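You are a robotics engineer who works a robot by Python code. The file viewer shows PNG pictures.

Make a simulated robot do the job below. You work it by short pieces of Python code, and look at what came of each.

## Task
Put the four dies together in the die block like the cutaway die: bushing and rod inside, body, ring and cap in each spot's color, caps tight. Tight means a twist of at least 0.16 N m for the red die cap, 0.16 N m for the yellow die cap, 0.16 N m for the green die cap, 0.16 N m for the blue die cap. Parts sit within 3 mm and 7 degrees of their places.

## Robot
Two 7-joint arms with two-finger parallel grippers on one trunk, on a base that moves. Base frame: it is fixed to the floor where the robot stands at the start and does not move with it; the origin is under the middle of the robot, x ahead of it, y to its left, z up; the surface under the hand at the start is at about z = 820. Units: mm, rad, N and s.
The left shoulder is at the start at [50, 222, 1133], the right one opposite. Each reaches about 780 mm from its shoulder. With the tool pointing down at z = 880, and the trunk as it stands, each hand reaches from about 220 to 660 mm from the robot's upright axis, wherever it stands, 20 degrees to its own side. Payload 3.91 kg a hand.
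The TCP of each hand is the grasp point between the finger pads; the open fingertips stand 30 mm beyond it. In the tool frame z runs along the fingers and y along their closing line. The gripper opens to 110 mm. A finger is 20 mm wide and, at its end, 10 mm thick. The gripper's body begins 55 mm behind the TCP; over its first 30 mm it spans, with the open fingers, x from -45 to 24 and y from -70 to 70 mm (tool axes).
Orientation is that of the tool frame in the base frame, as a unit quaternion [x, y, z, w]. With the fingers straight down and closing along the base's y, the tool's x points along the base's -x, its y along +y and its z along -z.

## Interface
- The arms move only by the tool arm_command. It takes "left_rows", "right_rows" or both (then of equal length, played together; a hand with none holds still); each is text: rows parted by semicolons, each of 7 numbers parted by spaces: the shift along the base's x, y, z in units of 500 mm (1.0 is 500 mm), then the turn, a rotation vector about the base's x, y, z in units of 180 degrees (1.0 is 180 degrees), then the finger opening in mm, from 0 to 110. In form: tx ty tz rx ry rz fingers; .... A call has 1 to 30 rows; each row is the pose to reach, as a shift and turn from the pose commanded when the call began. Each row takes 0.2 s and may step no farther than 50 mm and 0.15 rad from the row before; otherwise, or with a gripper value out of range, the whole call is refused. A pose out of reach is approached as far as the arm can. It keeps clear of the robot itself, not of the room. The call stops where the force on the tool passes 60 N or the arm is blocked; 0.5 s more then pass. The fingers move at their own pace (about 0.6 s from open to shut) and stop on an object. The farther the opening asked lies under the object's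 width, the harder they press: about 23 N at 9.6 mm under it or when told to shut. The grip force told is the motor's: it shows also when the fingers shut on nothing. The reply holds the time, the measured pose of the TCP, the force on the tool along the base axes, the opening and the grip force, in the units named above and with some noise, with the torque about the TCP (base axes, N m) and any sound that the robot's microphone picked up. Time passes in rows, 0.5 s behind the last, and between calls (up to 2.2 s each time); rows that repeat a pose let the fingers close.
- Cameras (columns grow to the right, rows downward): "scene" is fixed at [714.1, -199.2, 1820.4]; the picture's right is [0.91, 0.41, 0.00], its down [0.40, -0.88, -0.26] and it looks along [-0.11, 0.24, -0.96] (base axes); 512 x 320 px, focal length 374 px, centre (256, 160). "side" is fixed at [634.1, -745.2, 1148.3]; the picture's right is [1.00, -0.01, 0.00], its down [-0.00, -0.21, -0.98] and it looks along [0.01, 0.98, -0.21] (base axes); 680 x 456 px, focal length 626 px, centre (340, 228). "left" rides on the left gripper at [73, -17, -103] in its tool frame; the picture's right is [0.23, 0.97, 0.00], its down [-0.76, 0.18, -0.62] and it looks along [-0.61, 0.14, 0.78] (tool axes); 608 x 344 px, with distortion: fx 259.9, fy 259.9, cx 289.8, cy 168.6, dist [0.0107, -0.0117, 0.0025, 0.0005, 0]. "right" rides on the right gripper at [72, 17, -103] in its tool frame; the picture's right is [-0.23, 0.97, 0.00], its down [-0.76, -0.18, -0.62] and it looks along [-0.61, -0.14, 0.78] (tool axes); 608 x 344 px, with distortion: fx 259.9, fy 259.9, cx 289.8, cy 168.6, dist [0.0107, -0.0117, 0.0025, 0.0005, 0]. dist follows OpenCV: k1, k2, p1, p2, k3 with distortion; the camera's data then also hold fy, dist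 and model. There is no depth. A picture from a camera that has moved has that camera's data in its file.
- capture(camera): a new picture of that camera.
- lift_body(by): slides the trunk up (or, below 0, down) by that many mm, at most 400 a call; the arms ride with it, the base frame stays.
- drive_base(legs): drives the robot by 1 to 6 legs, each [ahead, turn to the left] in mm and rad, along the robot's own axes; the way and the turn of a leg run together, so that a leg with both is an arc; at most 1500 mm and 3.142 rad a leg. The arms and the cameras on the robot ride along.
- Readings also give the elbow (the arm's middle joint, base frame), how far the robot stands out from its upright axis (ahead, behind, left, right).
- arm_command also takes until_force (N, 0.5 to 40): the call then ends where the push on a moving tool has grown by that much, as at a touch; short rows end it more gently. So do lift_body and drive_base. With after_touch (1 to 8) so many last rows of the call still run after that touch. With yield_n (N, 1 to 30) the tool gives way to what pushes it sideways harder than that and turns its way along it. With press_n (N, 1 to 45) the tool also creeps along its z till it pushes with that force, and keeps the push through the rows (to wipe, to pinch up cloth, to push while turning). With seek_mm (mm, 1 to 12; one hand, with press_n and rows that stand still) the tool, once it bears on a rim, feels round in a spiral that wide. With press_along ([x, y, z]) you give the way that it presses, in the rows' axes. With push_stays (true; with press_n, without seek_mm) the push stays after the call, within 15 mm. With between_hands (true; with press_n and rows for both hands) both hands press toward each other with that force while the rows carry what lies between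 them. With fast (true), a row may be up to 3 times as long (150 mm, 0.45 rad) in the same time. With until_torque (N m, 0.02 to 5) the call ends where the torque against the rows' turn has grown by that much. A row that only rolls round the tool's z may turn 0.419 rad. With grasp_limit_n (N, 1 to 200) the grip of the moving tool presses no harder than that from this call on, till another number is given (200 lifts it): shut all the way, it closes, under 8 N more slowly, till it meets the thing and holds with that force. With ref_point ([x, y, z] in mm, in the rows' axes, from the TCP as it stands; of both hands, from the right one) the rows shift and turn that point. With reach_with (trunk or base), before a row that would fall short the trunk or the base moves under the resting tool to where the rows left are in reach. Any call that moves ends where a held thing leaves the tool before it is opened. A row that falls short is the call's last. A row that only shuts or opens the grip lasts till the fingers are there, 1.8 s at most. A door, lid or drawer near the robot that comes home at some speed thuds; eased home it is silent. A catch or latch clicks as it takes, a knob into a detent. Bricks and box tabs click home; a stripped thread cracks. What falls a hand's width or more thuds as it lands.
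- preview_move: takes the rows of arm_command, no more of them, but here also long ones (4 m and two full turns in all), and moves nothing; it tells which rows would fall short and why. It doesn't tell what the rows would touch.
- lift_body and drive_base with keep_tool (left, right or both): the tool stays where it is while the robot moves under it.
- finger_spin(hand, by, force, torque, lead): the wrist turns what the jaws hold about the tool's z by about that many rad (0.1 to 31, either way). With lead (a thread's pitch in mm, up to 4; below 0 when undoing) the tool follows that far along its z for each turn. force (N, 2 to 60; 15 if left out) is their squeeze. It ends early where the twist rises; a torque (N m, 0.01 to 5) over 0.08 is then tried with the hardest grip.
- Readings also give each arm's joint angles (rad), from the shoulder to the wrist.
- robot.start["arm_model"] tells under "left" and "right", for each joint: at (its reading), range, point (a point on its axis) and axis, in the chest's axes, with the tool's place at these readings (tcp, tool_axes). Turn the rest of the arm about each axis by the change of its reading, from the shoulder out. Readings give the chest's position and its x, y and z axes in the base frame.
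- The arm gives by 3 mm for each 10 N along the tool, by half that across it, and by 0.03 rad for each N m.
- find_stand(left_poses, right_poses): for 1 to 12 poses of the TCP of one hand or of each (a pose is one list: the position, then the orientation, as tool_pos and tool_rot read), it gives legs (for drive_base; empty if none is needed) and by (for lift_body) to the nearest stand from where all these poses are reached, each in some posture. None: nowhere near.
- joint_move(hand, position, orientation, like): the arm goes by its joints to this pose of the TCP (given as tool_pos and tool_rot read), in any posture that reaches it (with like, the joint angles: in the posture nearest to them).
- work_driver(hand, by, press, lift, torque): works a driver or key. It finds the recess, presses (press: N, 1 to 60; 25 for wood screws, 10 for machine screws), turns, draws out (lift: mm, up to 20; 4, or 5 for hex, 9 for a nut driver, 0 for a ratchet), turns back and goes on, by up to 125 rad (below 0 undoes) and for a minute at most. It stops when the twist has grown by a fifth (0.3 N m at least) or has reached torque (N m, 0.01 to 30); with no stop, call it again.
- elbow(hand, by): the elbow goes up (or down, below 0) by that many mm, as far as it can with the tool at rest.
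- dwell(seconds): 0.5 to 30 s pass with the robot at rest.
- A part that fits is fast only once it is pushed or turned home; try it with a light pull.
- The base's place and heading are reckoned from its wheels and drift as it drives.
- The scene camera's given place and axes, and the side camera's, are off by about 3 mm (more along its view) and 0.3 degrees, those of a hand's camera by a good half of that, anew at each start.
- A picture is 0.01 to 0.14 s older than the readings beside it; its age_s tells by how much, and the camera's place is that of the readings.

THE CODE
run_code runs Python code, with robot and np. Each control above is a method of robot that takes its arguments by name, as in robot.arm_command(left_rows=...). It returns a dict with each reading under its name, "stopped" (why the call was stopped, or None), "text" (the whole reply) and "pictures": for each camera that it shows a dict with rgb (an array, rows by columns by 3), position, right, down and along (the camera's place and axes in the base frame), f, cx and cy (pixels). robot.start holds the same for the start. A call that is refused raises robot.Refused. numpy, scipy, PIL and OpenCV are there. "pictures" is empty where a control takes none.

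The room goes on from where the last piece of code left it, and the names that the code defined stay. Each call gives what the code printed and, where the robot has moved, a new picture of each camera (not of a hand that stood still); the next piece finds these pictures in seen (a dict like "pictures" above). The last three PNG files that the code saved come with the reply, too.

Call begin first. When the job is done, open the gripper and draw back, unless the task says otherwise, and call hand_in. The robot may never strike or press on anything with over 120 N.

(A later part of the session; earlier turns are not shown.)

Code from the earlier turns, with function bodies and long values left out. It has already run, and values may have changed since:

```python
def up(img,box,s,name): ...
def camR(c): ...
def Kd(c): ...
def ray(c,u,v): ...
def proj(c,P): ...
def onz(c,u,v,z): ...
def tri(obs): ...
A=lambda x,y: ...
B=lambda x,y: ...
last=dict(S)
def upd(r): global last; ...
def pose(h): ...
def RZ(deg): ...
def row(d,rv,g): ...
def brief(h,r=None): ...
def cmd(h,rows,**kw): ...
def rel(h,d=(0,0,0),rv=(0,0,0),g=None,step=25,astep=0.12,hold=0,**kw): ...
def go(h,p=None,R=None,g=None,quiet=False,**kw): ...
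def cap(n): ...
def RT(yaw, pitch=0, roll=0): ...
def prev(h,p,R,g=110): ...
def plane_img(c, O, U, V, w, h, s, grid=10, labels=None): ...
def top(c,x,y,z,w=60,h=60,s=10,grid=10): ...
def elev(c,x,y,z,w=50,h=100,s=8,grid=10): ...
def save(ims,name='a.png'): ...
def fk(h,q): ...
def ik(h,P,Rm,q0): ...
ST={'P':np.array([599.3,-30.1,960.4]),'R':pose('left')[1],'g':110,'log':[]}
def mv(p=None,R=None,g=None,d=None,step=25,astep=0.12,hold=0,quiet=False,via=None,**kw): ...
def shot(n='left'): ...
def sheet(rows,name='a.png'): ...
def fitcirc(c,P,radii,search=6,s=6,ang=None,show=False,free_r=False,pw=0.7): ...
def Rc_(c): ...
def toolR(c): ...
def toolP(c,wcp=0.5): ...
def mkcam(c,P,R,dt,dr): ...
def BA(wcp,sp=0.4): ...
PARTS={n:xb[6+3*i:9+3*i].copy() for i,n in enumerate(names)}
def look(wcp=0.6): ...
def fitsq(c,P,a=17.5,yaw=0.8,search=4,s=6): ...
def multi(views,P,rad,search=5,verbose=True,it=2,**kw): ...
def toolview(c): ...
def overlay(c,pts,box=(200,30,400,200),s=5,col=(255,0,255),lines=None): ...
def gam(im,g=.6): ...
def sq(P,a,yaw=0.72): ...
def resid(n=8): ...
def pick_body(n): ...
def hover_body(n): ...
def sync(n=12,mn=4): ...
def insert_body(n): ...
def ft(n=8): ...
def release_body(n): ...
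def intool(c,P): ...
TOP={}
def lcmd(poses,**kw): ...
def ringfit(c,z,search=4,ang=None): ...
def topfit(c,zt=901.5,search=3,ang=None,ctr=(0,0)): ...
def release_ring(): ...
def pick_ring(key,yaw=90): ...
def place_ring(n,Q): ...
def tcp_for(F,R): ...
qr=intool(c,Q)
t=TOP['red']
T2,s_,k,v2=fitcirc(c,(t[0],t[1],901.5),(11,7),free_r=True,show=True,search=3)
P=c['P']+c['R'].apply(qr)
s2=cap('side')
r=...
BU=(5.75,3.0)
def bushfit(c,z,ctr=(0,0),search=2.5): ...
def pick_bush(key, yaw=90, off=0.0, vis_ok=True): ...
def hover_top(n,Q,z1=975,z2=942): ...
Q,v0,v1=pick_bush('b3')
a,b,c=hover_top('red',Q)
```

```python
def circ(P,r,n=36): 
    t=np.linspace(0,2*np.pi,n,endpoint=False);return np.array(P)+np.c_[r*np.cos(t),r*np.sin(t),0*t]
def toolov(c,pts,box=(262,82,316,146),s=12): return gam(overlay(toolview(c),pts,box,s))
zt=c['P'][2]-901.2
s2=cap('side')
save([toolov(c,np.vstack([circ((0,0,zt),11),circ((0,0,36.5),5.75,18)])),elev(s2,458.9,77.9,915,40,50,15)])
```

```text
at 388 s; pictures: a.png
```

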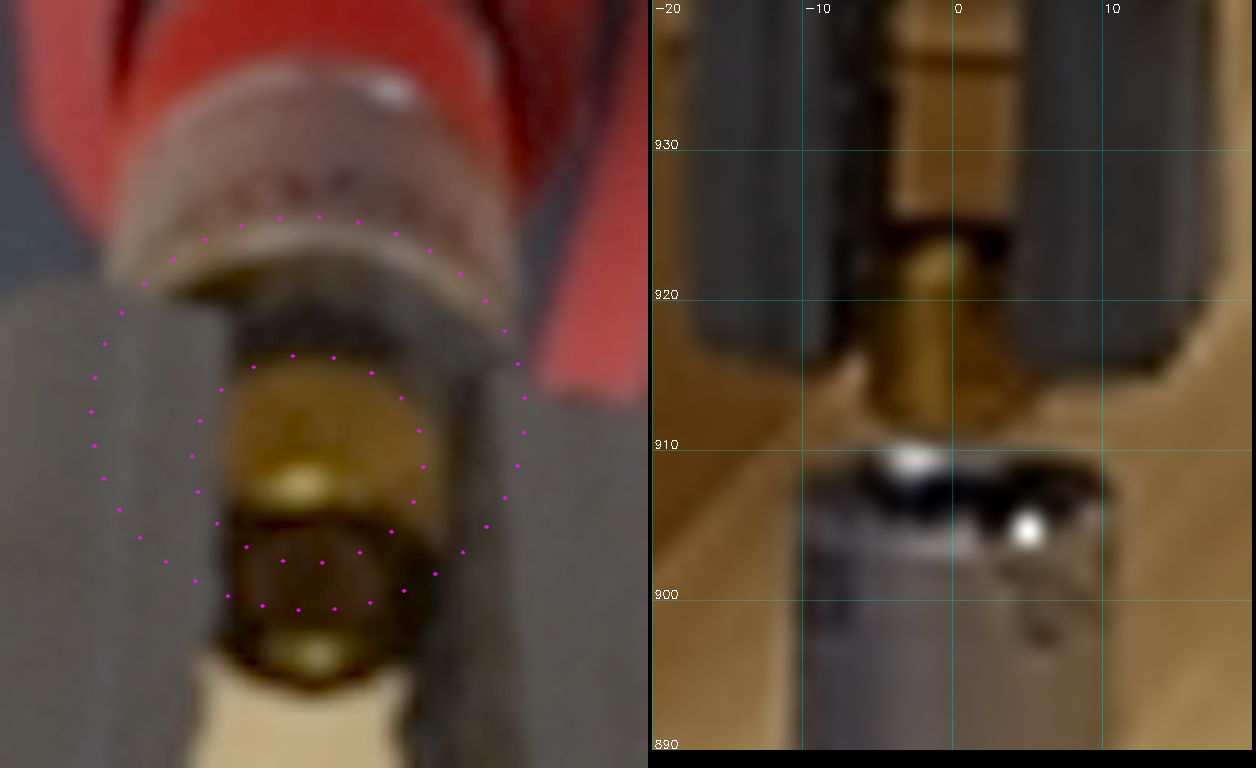

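```python
r=mv((None,None,929),step=1,until_force=3);print(ft(2))
z=last['left_tool_pos'][2];print(z)
def drop_bush():
    mv(d=(0,0,0.7),quiet=True)
    mv(g=20,hold=3,quiet=True);print(last['text'].split('\n')[-2:]);ST['log']=[]
    for z in (945,960,975): mv((None,None,z),step=13,quiet=True)
    P=ST['P'].copy()
    mv(d=ST['R'].apply([-52,14,0]),g=60,hold=1,quiet=True);sync()
    c=look();return c
if z<933.5:
    c=drop_bush();t=TOP['red']
    save([gam(top(c,t[0],t[1],901.2,36,36,14,0)),gam(c['rgb'])])
```

```text
left t=391 p=[453.1  84.2 931.8] ypr=[89.68 -0.08  0.24] F=[-0.2  0.7  0.1] M=[ 0.03  0.03 -0.01] w=11.3 g=22.8 stop=stopped in row 13 (left hand): the force on the tool changed by as much as was asked; the commanded pose now lies on the row's line, as far along as the tool got
(array([-0.55,  0.3 ,  0.35]), array([-10.,   0.,   0.]))
931.8
['chest axes: [[0.8733, -0.4871, 0.0], [0.4871, 0.8733, 0.0], [0.0, 0.0, 1.0]]', 'stops so far: 1']
time: 396.3
left_tool_pos: [442.7, 126.8, 975.0]
left_tool_rot: [-0.705, 0.709, 0.001, -0.001]
left_ft_force: [0.9, 0.4, 0.5]
left_moment: [-0.02, 0.04, -0.05]
left_gripper_width: 60.4
left_grasp_force: 0.2
left_joint angles: [1.536, 1.524, -1.487, 2.513, -1.531, 1.6, -0.079]
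left_elbow: [403.0, 409.1, 1155.2]
left hand out of reach, approached as far as the arm can: row 3 (row 3: joint 4 at its end (1 is at the shoulder); short by 10.0 mm and 0.0 rad)
right_tool_pos: [143.7, -473.5, 1101.1]
right_tool_rot: [0.475, 0.88, -0.001, -0.001]
right_ft_force: [-0.6, 0.5, 0.0]
right_moment: [-0.02, -0.03, 0.03]
right_gripper_width: 110.0
right_grasp_force: 0.0
right_joint angles: [1.967, 1.566, -1.447, 2.14, -1.271, 2.004, -2.019]
right_elbow: [-116.7, -488.4, 1165.9]
left joints allow a turn about the tool's z of: [2.793, -2.967]
trunk travel left (down, up): [-397.0, 85.0]
robot x, y, heading: [76.3, 2.1, -0.51]
stands out: [336.0, 293.0, 580.0, 581.0]
chest position: [77.0, -1.0, 1155.5]
chest axes: [[0.8733, -0.4871, -0.0001], [0.4871, 0.8733, 0.0001], [0.0001, -0.0002, 1.0]]
stops so far: 1
at 396 s; pictures: scene, left, side, a.png
```

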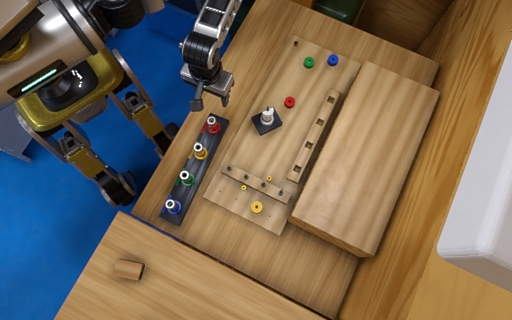

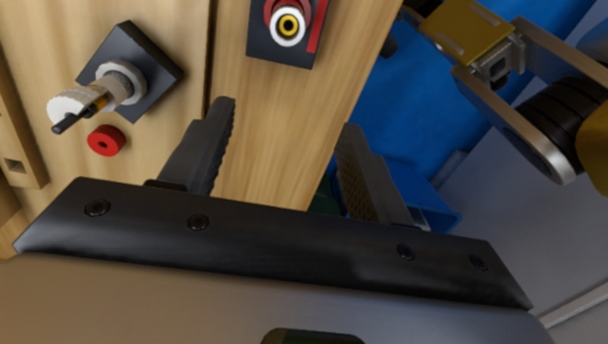

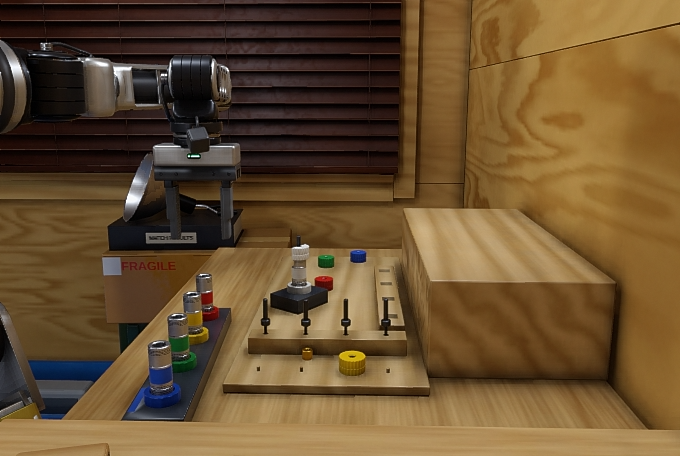

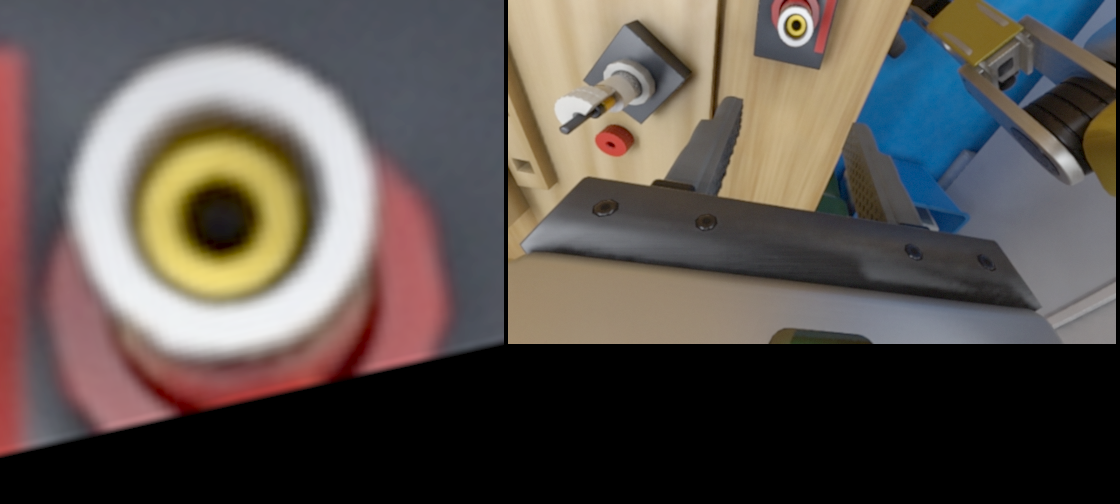

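```python
def resync(ds):
    ST['log']=[]
    for d in ds: mv(d=d,quiet=True)
    print('log',np.array([l[0] for l in ST['log']]).mean(0),np.array([l[0] for l in ST['log']]).std(0));sync()
mv(d=(50,0,25),quiet=True)
resync([(10,15,0)]*6)
Q,v0,v1=pick_bush('b4')
Q[1]=0.3
a,b,c=hover_top('yellow',Q)
def bushov(c,Q,n):
    zt=c['P'][2]-901.2;s2=cap('side');sp=SIDE[n]
    return [toolov(c,np.vstack([circ((Q[0],0,zt),11),circ((Q[0],0,36.5),5.75,18)])),elev(s2,*sp,915,40,50,15)]
SIDE={'red':(458.88,77.85),'yellow':(460.29,-.94),'green':(462,-82),'blue':(462.8,-160.3)}
save([v0,v1,a[2]],'b.png');save(bushov(c,Q,'yellow'))
```

```text
log [ 3.06 -6.27  0.2 ] [0.51 0.5  0.55]
bush at [-0.9  -0.24 47.44] 1.036786284868393
left t=409 p=[558.6 427.5 867.4] ypr=[89.68 -0.16  0.  ] F=[ 0.3 -0.1  0.7] M=[-0.01  0.03  0.02] w=24.3 g=0.1 stop=None
left t=410 p=[558.6 427.4 867.4] ypr=[89.68 -0.16  0.  ] F=[-0.5 -0.3 -0.2] M=[0.02 0.03 0.01] w=11.3 g=23.1 stop=None
held [ 0.44  0.26 24.3 ] 1.0189415064486278
top from above (array([-0.65, -0.61, 73.42]), np.float64(0.9855419196546555))
top near (array([ 2.68,  2.15, 41.02]), np.float64(1.0091944549354692)) part [ 0.44  0.3  24.3 ]
at 418 s; pictures: scene, left, side, b.png, a.png
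```

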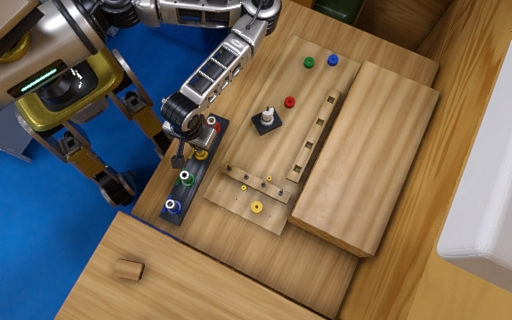

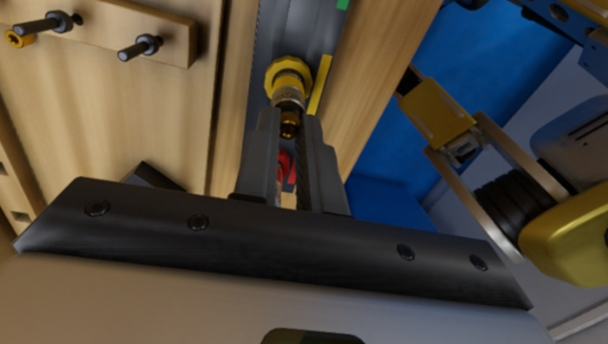

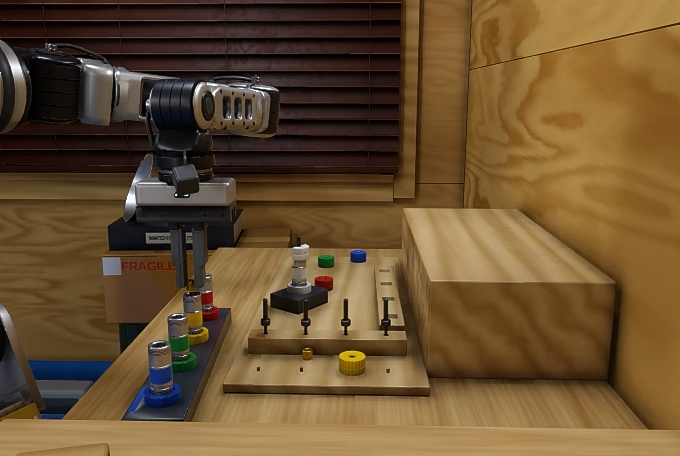

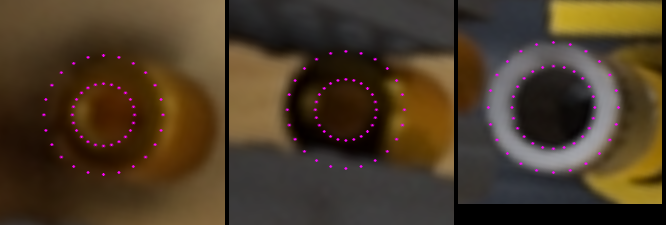

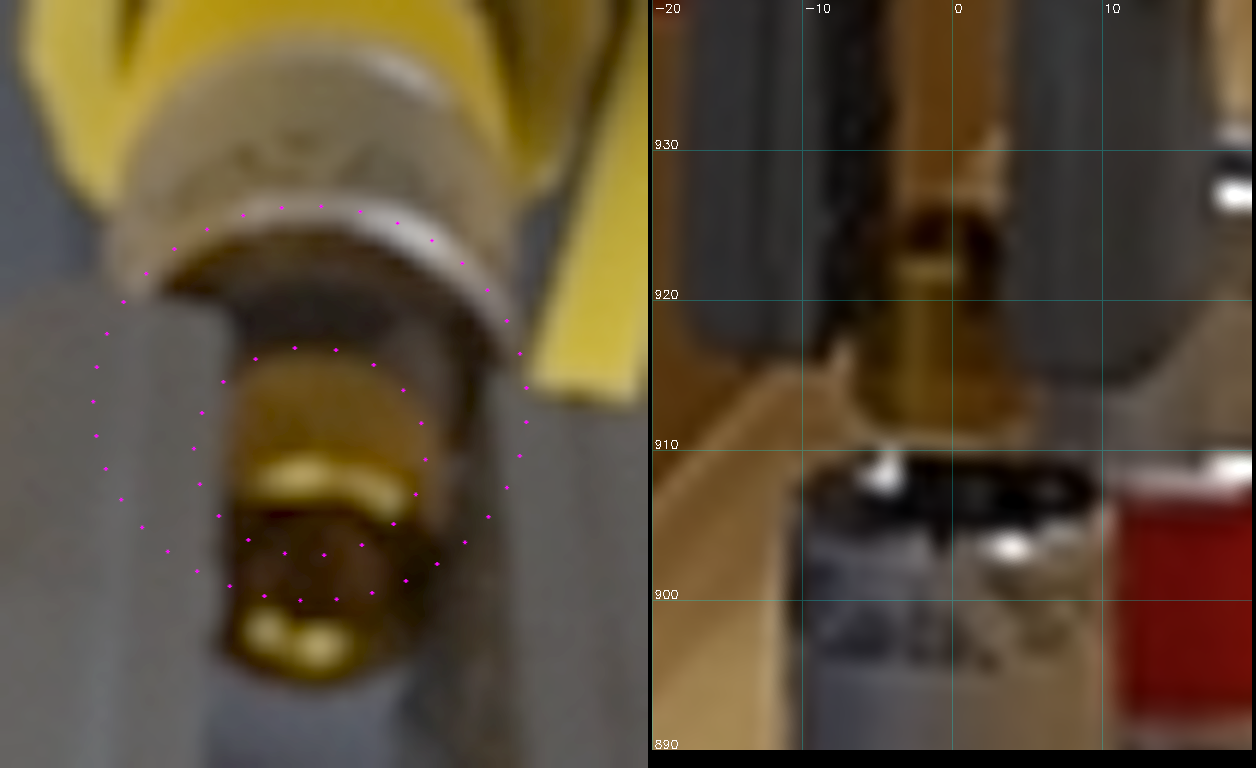

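```python
def drop_bush(n):
    mv(d=(0,0,0.7),quiet=True)
    mv(g=20,hold=3,quiet=True);ST['log']=[]
    for z in (945,960,975): mv((None,None,z),step=13,quiet=True)
    mv(d=ST['R'].apply([-45,10,0]),g=60,hold=1,quiet=True);sync()
    c=look();t=TOP[n];return gam(top(c,t[0],t[1],901.2,36,36,10,0))
def insert_bush(n):
    r=mv((None,None,929),step=1,until_force=3)
    z=last['left_tool_pos'][2]
    assert z<933.6,z
    return drop_bush(n)
mv(d=ST['R'].apply([0.5,0,0]),quiet=True)
vi=insert_bush('yellow')
# rack is at +y of b1: at yaw 90 tool -x is +y, so the bushing sits at tool x=-3.5
Q,v0,v1=pick_bush('b1',off=-3.5)
Q[1]=0.3
a,b,c=hover_top('green',Q)
save([vi,v0,v1,a[2]],'b.png');save(bushov(c,Q,'green'))
```

```text
left t=422 p=[454.3   3.2 932.9] ypr=[89.68 -0.16  0.16] F=[-0.3  0.1  0.8] M=[-0.02  0.    0.02] w=11.3 g=23.1 stop=stopped in row 13 (left hand): the force on the tool changed by as much as was asked; the commanded pose now lies on the row's line, as far along as the tool got
bush at [-3.74  0.65 47.  ] 1.0824658152970688
left t=434 p=[597.5 -38.4 867.6] ypr=[89.68 -0.08  0.08] F=[-0.1  0.4  1. ] M=[-0.02  0.03  0.  ] w=24.0 g=0.1 stop=None
left t=436 p=[597.4 -38.4 867.5] ypr=[89.68 -0.08  0.08] F=[ 0.8  0.4 -0.5] M=[-0.01  0.   -0.02] w=11.0 g=23.1 stop=None
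held [-4.01  1.2  24.3 ] 0.8894963196005103
top from above (array([-2.68, -0.02, 73.46]), np.float64(0.9770158322704077))
top near (array([-1.8 ,  2.59, 40.56]), np.float64(0.9942801376457356)) part [-4.01  0.3  24.3 ]
at 442 s; pictures: scene, left, side, b.png, a.png
```

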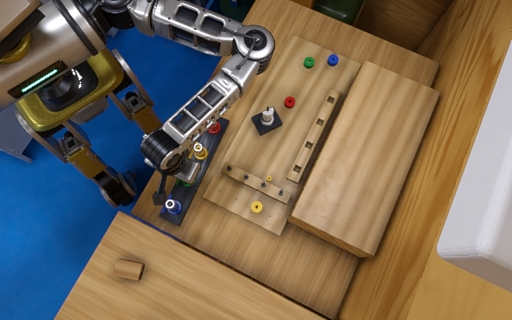

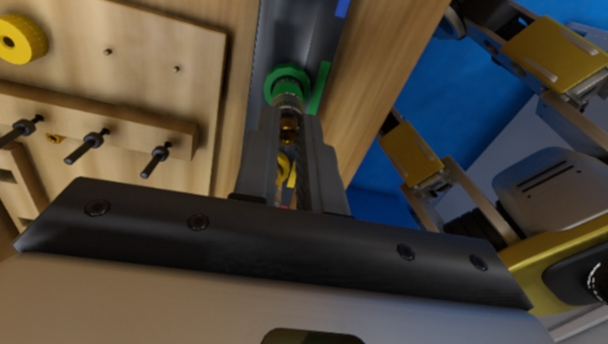

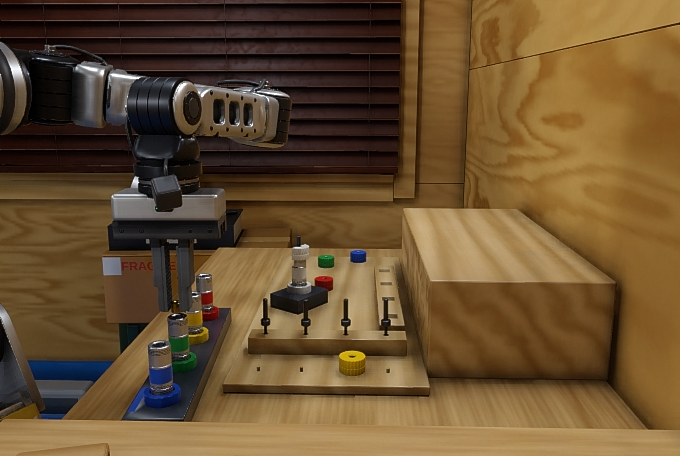

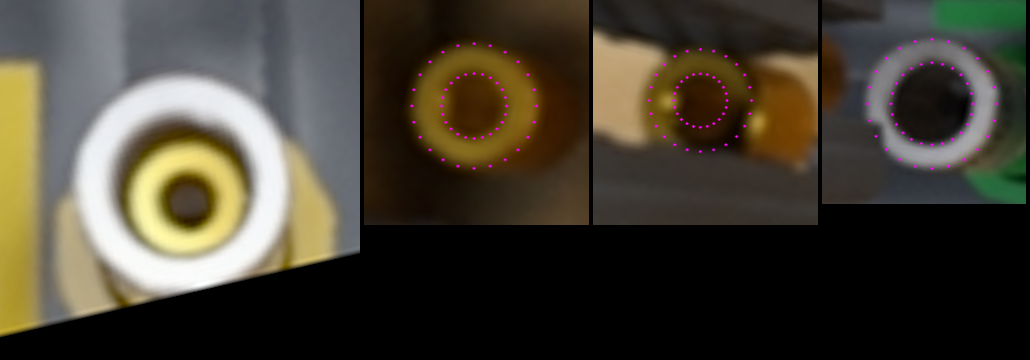

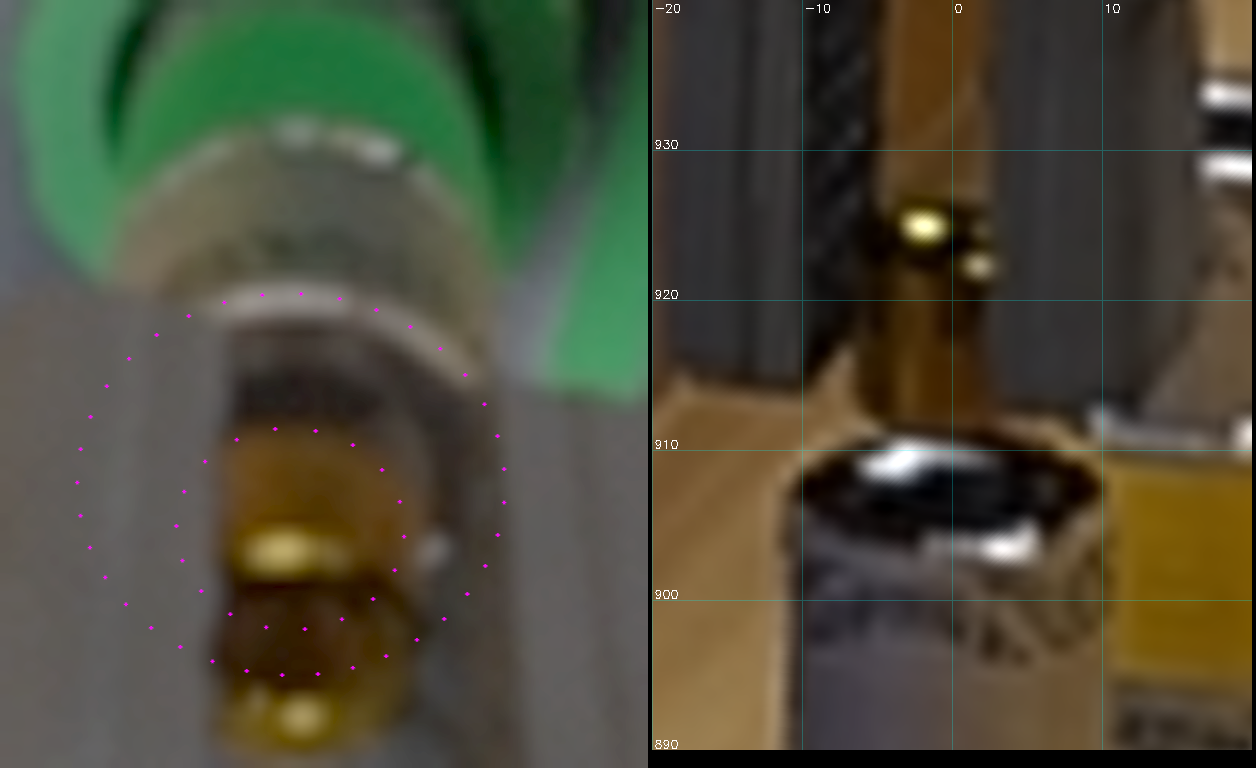

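```python
mv(d=ST['R'].apply([0.4,-0.3,0]),quiet=True)
vi=insert_bush('green')
Q,v0,v1=pick_bush('b2',off=3.5,vis_ok=False)
Q[1]=0.3
a,b,c=hover_top('blue',Q)
save([vi,v0,v1,a[2]],'b.png');save(bushov(c,Q,'blue'))
```

```text
left t=444 p=[455.2 -81.8 936. ] ypr=[89.51 -0.16  0.16] F=[0.  0.8 0.5] M=[ 0.   -0.02 -0.03] w=11.0 g=22.6 stop=stopped in row 7 (left hand): the force on the tool changed by as much as was asked; the commanded pose now lies on the row's line, as far along as the tool got
Traceback (most recent call last):
  File "code56", line 3, in <module>
    vi=insert_bush('green')
  File "code55", line 11, in insert_bush
    assert z<933.6,z
           ^^^^^^^
AssertionError: 936.0
at 444 s; pictures: scene, left, side
```

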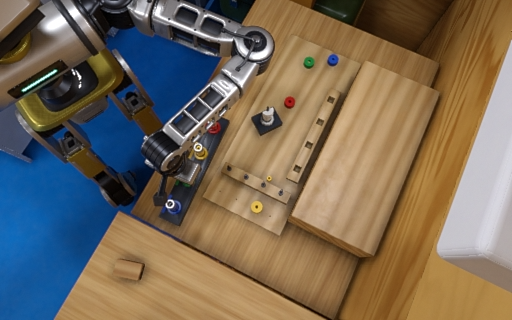

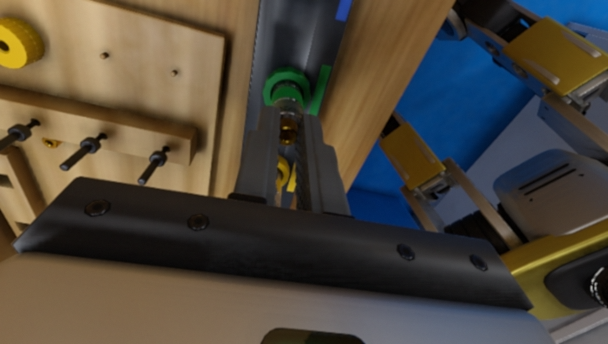

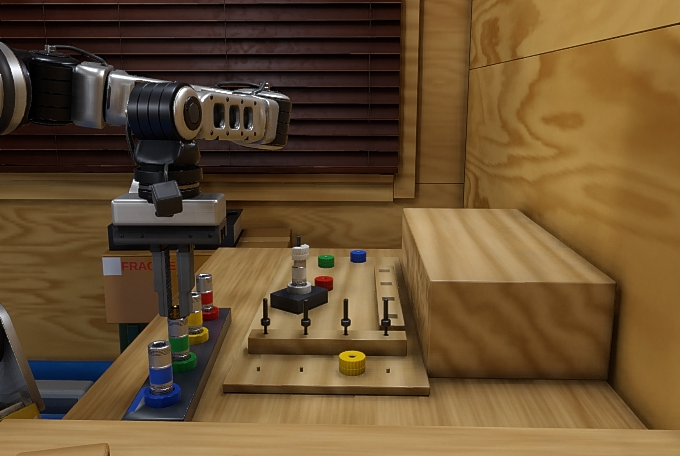

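```python
c=look();print(c['P'],ST['P'],ft(4));save(bushov(c,Q,'green'))
```

```text
[454.93 -81.67 935.99] [454.9  -81.79 936.  ] (array([0.33, 0.32, 0.28]), array([ 2.5, -2.5, -5. ]))
at 446 s; pictures: scene, side, a.png
```

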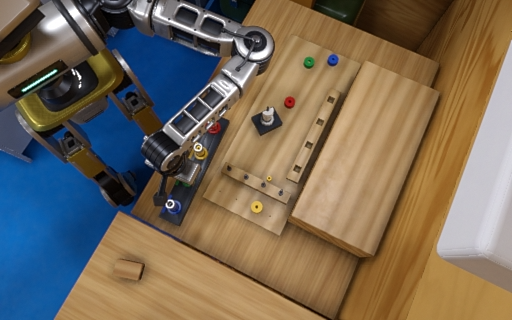

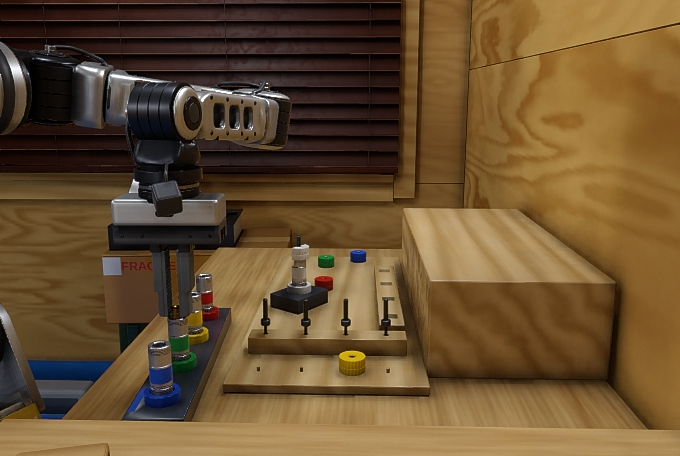

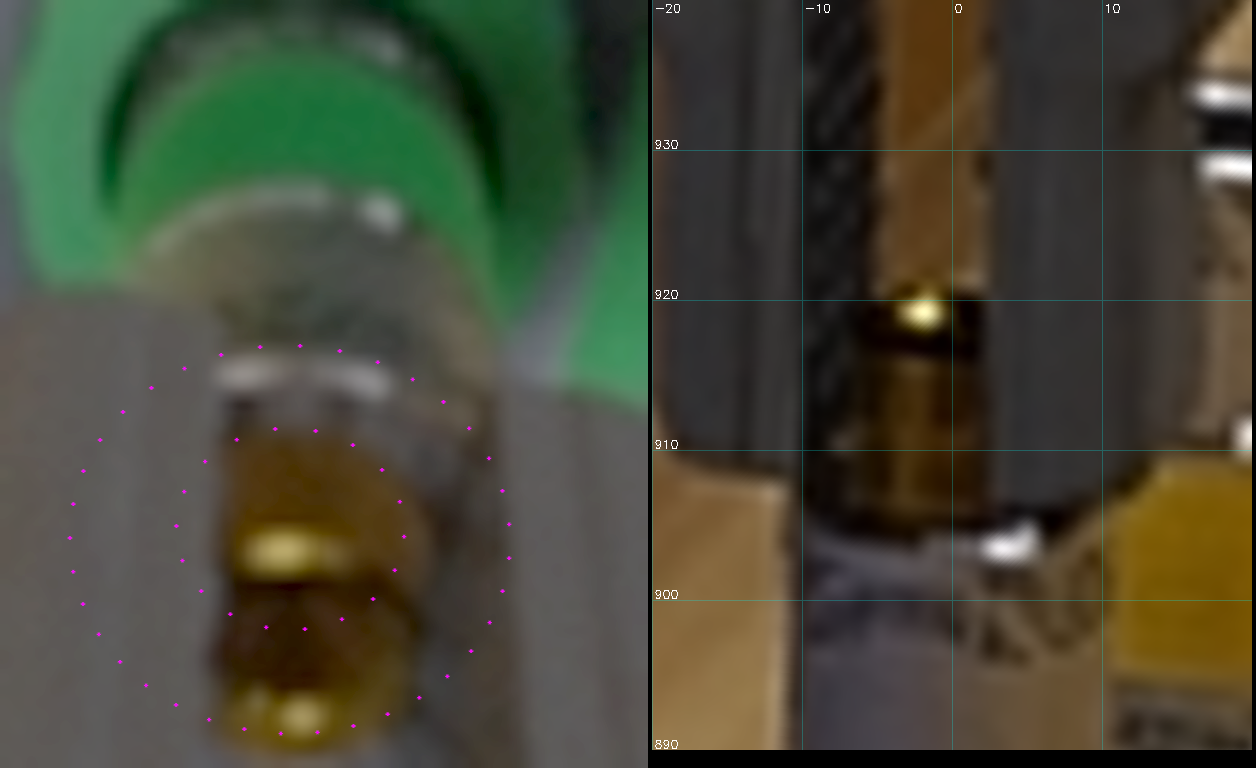

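```python
mv(d=ST['R'].apply([-0.9,0.1,0])+[0,0,1],hold=1,quiet=True)
vi=insert_bush('green')
Q,v0,v1=pick_bush('b2',off=3.5,vis_ok=False)
Q[1]=0.3
a,b,c=hover_top('blue',Q)
save([vi,v0,v1,a[2]],'b.png');save(bushov(c,Q,'blue'))
```

```text
left t=449 p=[454.8 -79.1 931.1] ypr=[89.51 -0.16  0.16] F=[0.9 0.7 0.9] M=[ 0.01 -0.01  0.  ] w=11.0 g=23.1 stop=stopped in row 8 (left hand): the force on the tool changed by as much as was asked; the commanded pose now lies on the row's line, as far along as the tool got
bush at [ 3.88 -0.53 46.98] 1.118065668183378
left t=461 p=[650.4  20.7 866.9] ypr=[89.68 -0.08  0.24] F=[ 0.3  0.2 -0.3] M=[ 0.   -0.04  0.01] w=24.0 g=0.1 stop=None
left t=462 p=[649.9  20.2 867.4] ypr=[89.68 -0.08  0.24] F=[0.8 0.5 1.1] M=[-0.02 -0.02  0.01] w=10.8 g=23.0 stop=None
held [ 4.07  0.62 24.3 ] 1.041408725746548
top from above (array([ 4.96, -1.77, 73.82]), np.float64(0.9824301012090648))
top near (array([ 7.21, -0.  , 40.96]), np.float64(1.0068843812840755)) part [ 4.07  0.3  24.3 ]
at 470 s; pictures: scene, left, side, b.png, a.png
```

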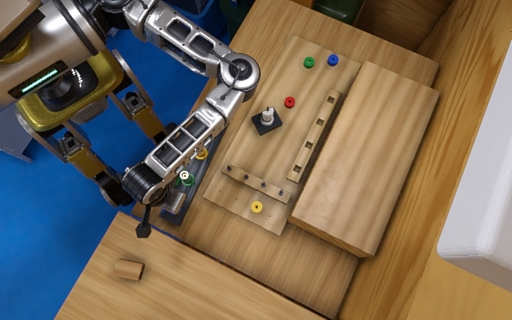

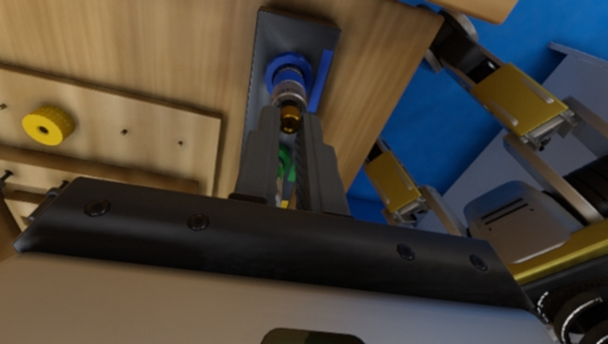

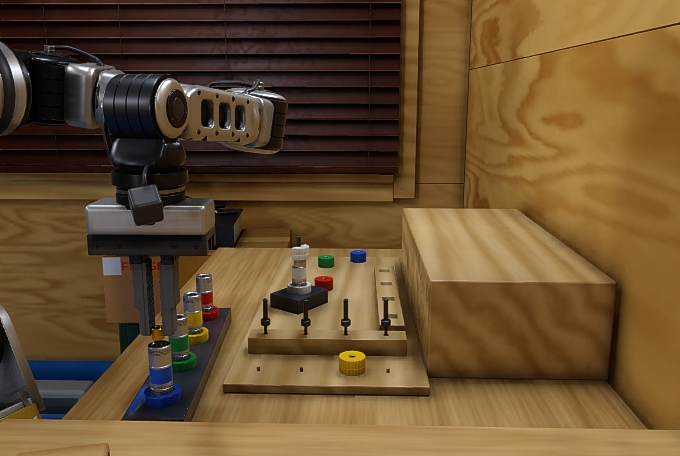

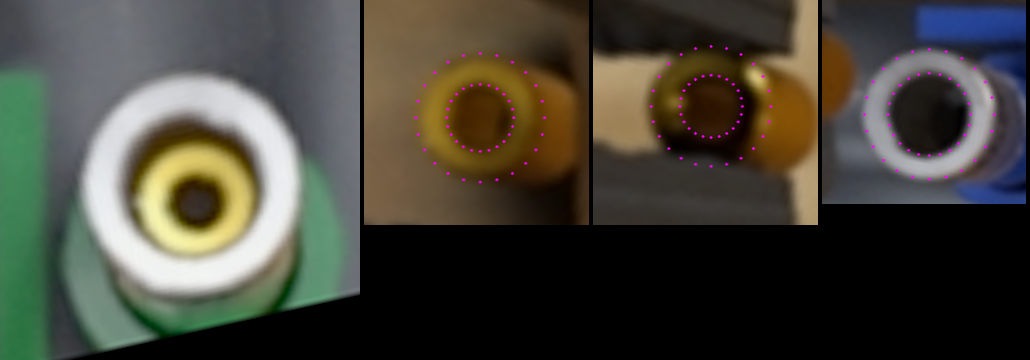

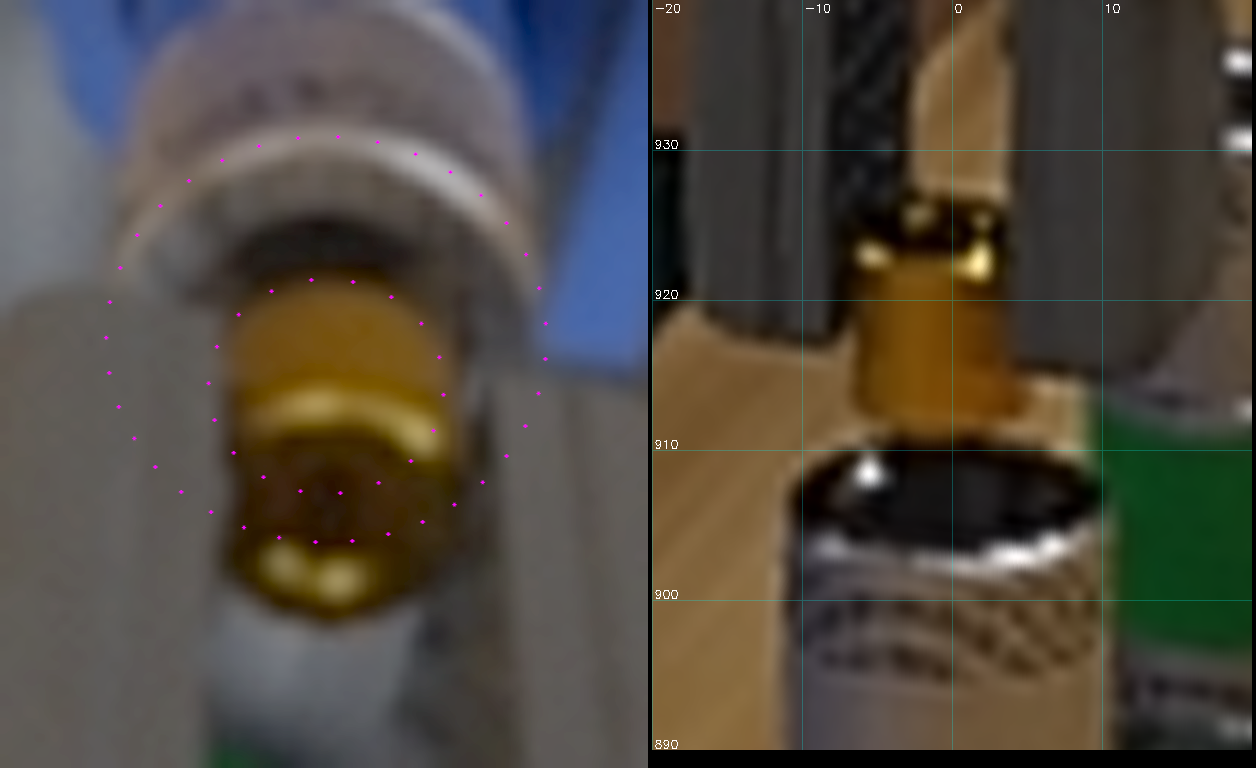

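```python
mv(d=ST['R'].apply([0,-0.5,0]),hold=1,quiet=True)
vi=insert_bush('blue')
mv((None,None,985),quiet=True)
VR=[]
for p,yaw in [((560,-10,965),90),((600,20,965),90),((660,-10,975),90),((690,20,975),90),((660,-10,975),0),((590,0,965),0)]:
    mv(p,RZ(yaw),g=110,hold=1,quiet=True);VR.append(look())
ROD0=[(544,-4),(594,-6.3),(644,-8.7),(694,-11)]
save(vi,'b.png')
sheet([[top(c,*p,898,36,36,6,10) for c in VR] for p in ROD0])
```

```text
left t=473 p=[ 457.2 -152.2  931.8] ypr=[89.68 -0.08  0.24] F=[0.5 0.8 1.2] M=[-0.01 -0.02  0.  ] w=10.8 g=22.8 stop=stopped in row 13 (left hand): the force on the tool changed by as much as was asked; the commanded pose now lies on the row's line, as far along as the tool got
at 487 s; pictures: scene, left, side, b.png, a.png
```

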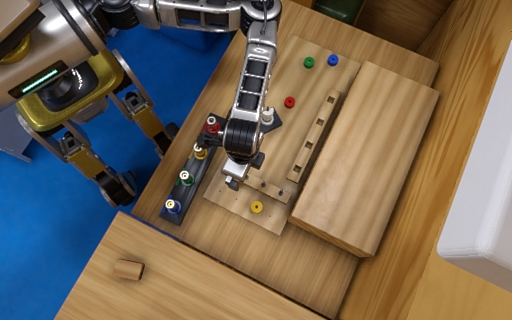

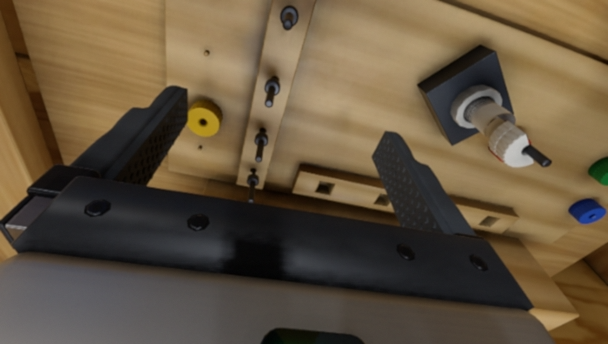

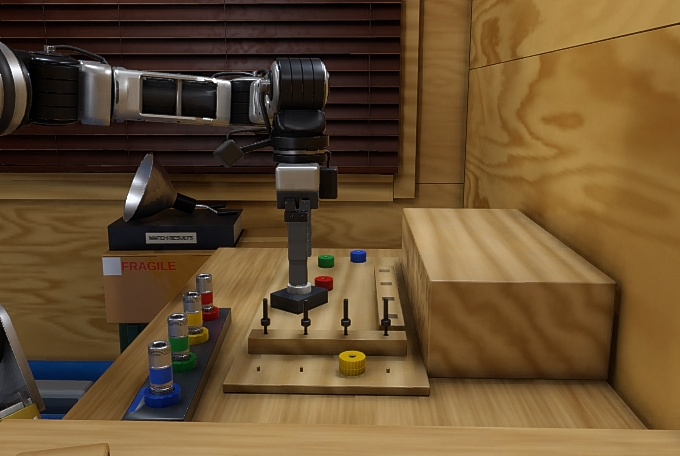

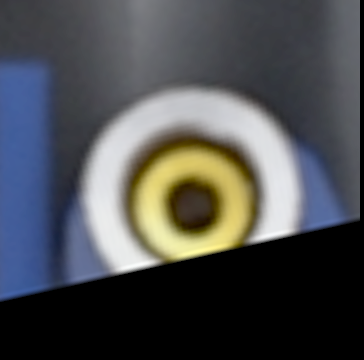

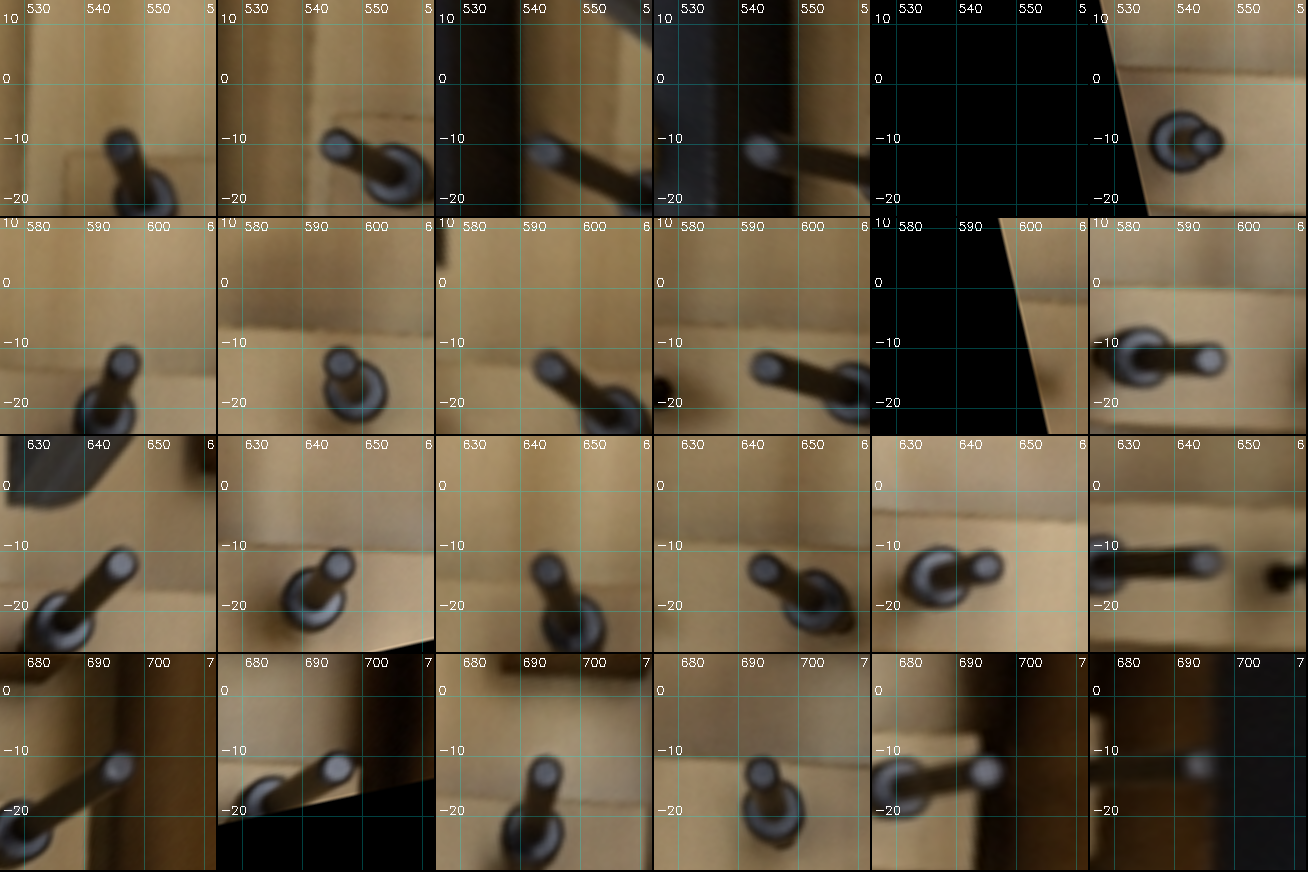

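```python
RODT=[];RODC=[]
for i,(P,idx) in enumerate([((545.3,-10.3),[0,1,2,3,5]),((595.3,-12.5),[0,1,2,3,5]),((645,-12.5),[0,1,2,3,4,5]),((694.5,-12.3),[0,1,2,3,4])]):
    RODT.append(multi([VR[j] for j in idx],(*P,898.5),(2.6,),search=1.5,s=12))
s2=cap('side')
save([gam(elev(s2,p[0]+6,p[1]-3,880,24,70,12)) for p in RODT])
sheet([[gam(top(c,*p[:2],871.5,26,26,8,5)) for c in VR] for p in RODT],'b.png')
```

```text
[545.92 -11.05 899.66] [0.92, 1.13, 2.01, 1.24, 2.15] [np.float64(1.061), np.float64(1.078), np.float64(0.97), np.float64(0.997), np.float64(0.902)]
[595.98 -12.95 899.35] [1.03, 1.03, 1.35, 1.26, 1.44] [np.float64(1.032), np.float64(0.996), np.float64(1.109), np.float64(1.061), np.float64(1.069)]
[645.17 -12.6  899.2 ] [1.14, 1.74, 1.12, 1.3, 0.21, 1.25] [np.float64(1.092), np.float64(1.029), np.float64(1.041), np.float64(1.044), np.float64(1.025), np.float64(1.137)]
[694.27 -13.01 900.28] [0.42, 1.39, 0.54, 0.42, 0.51] [np.float64(0.853), np.float64(0.936), np.float64(1.002), np.float64(1.034), np.float64(0.927)]
at 487 s; pictures: a.png, b.png
```

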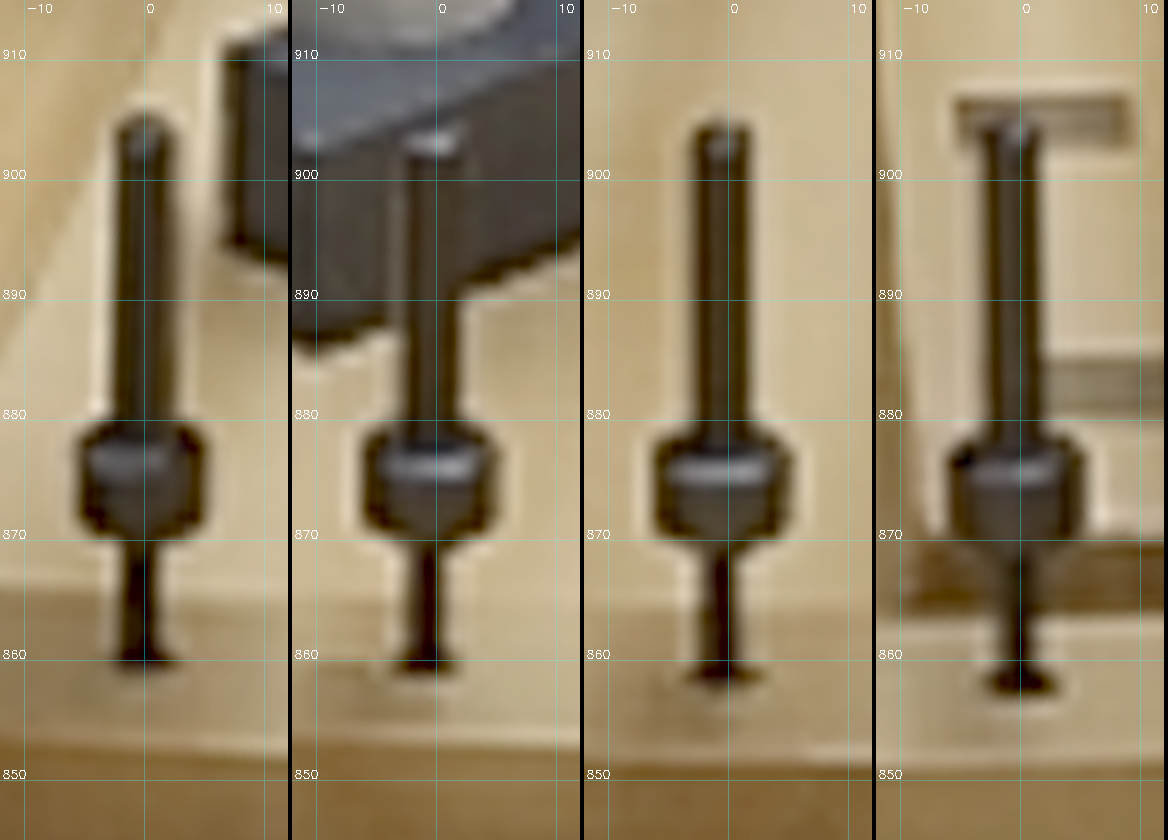

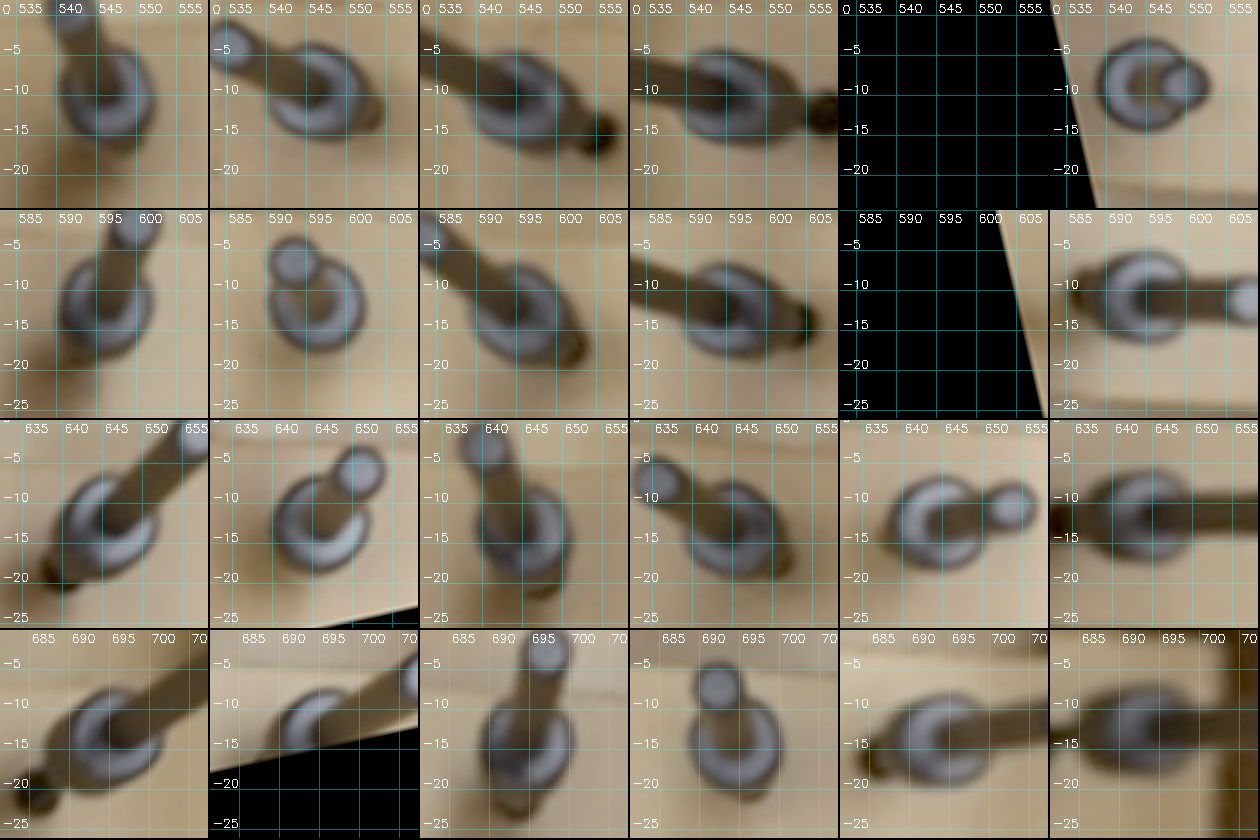

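```python
RODP=[(545.0,-8.7),(595.0,-10.6),(644.6,-12.5),(694.0,-14.3)]
def pick_rod(i):
    p=RODP[i]
    mv((None,None,990),quiet=True)
    mv((p[0],p[1],990),RZ(0),g=24,quiet=True)
    mv((None,None,965),quiet=True);mv((None,None,945),hold=1,quiet=True);sync()
    c=look();ct=toolview(c)
    Qc,_,k,v0=fitcirc(ct,(0,0,c['P'][2]-872),(5.4,),show=True,search=2,s=10);print('collar',Qc)
    Qt,_,k,v1=fitcirc(ct,(0,0,c['P'][2]-898.5),(2.6,),show=True,search=3,s=10);print('tip',Qt)
    r=mv((p[0],p[1],906),step=6,until_force=3,hold=1);assert not r['stopped']
    mv(g=8,hold=1,quiet=True)
    mv(g=0,hold=3);assert 3<last['left_gripper_width']<6.5
    r=mv(d=(0,0,36),step=3,until_force=5,quiet=True);assert not r['stopped']
    mv((None,None,1000),quiet=True)
    return v0,v1
v0,v1=pick_rod(0)
mv((520,-60,1000),hold=1)
c=look();s2=cap('side')
save([v0,v1,toolov(c,[(0,0,z) for z in range(30,75,5)],(262,70,316,146),11),gam(elev(s2,526,-63,965,30,70,12))])
```

```text
collar [-0.75 -0.47 73.01]
tip [-1.44 -1.81 46.51]
left t=493 p=[546.1  -9.4 904.7] ypr=[-0.34 -0.11  0.34] F=[ 0.   0.4 -0.7] M=[-0.02 -0.01  0.  ] w=24.1 g=0.0 stop=None
left t=494 p=[546.1  -9.3 904.6] ypr=[-0.34 -0.11  0.34] F=[-0.5  0.9  0.4] M=[0.02 0.01 0.01] w=4.9 g=23.5 stop=None
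left t=499 p=[ 521.6  -60.5 1000.3] ypr=[-0.23 -0.11  0.34] F=[-0.2 -0.2  0.3] M=[ 0.    0.   -0.01] w=4.9 g=22.9 stop=None
at 499 s; pictures: scene, left, side, a.png
```

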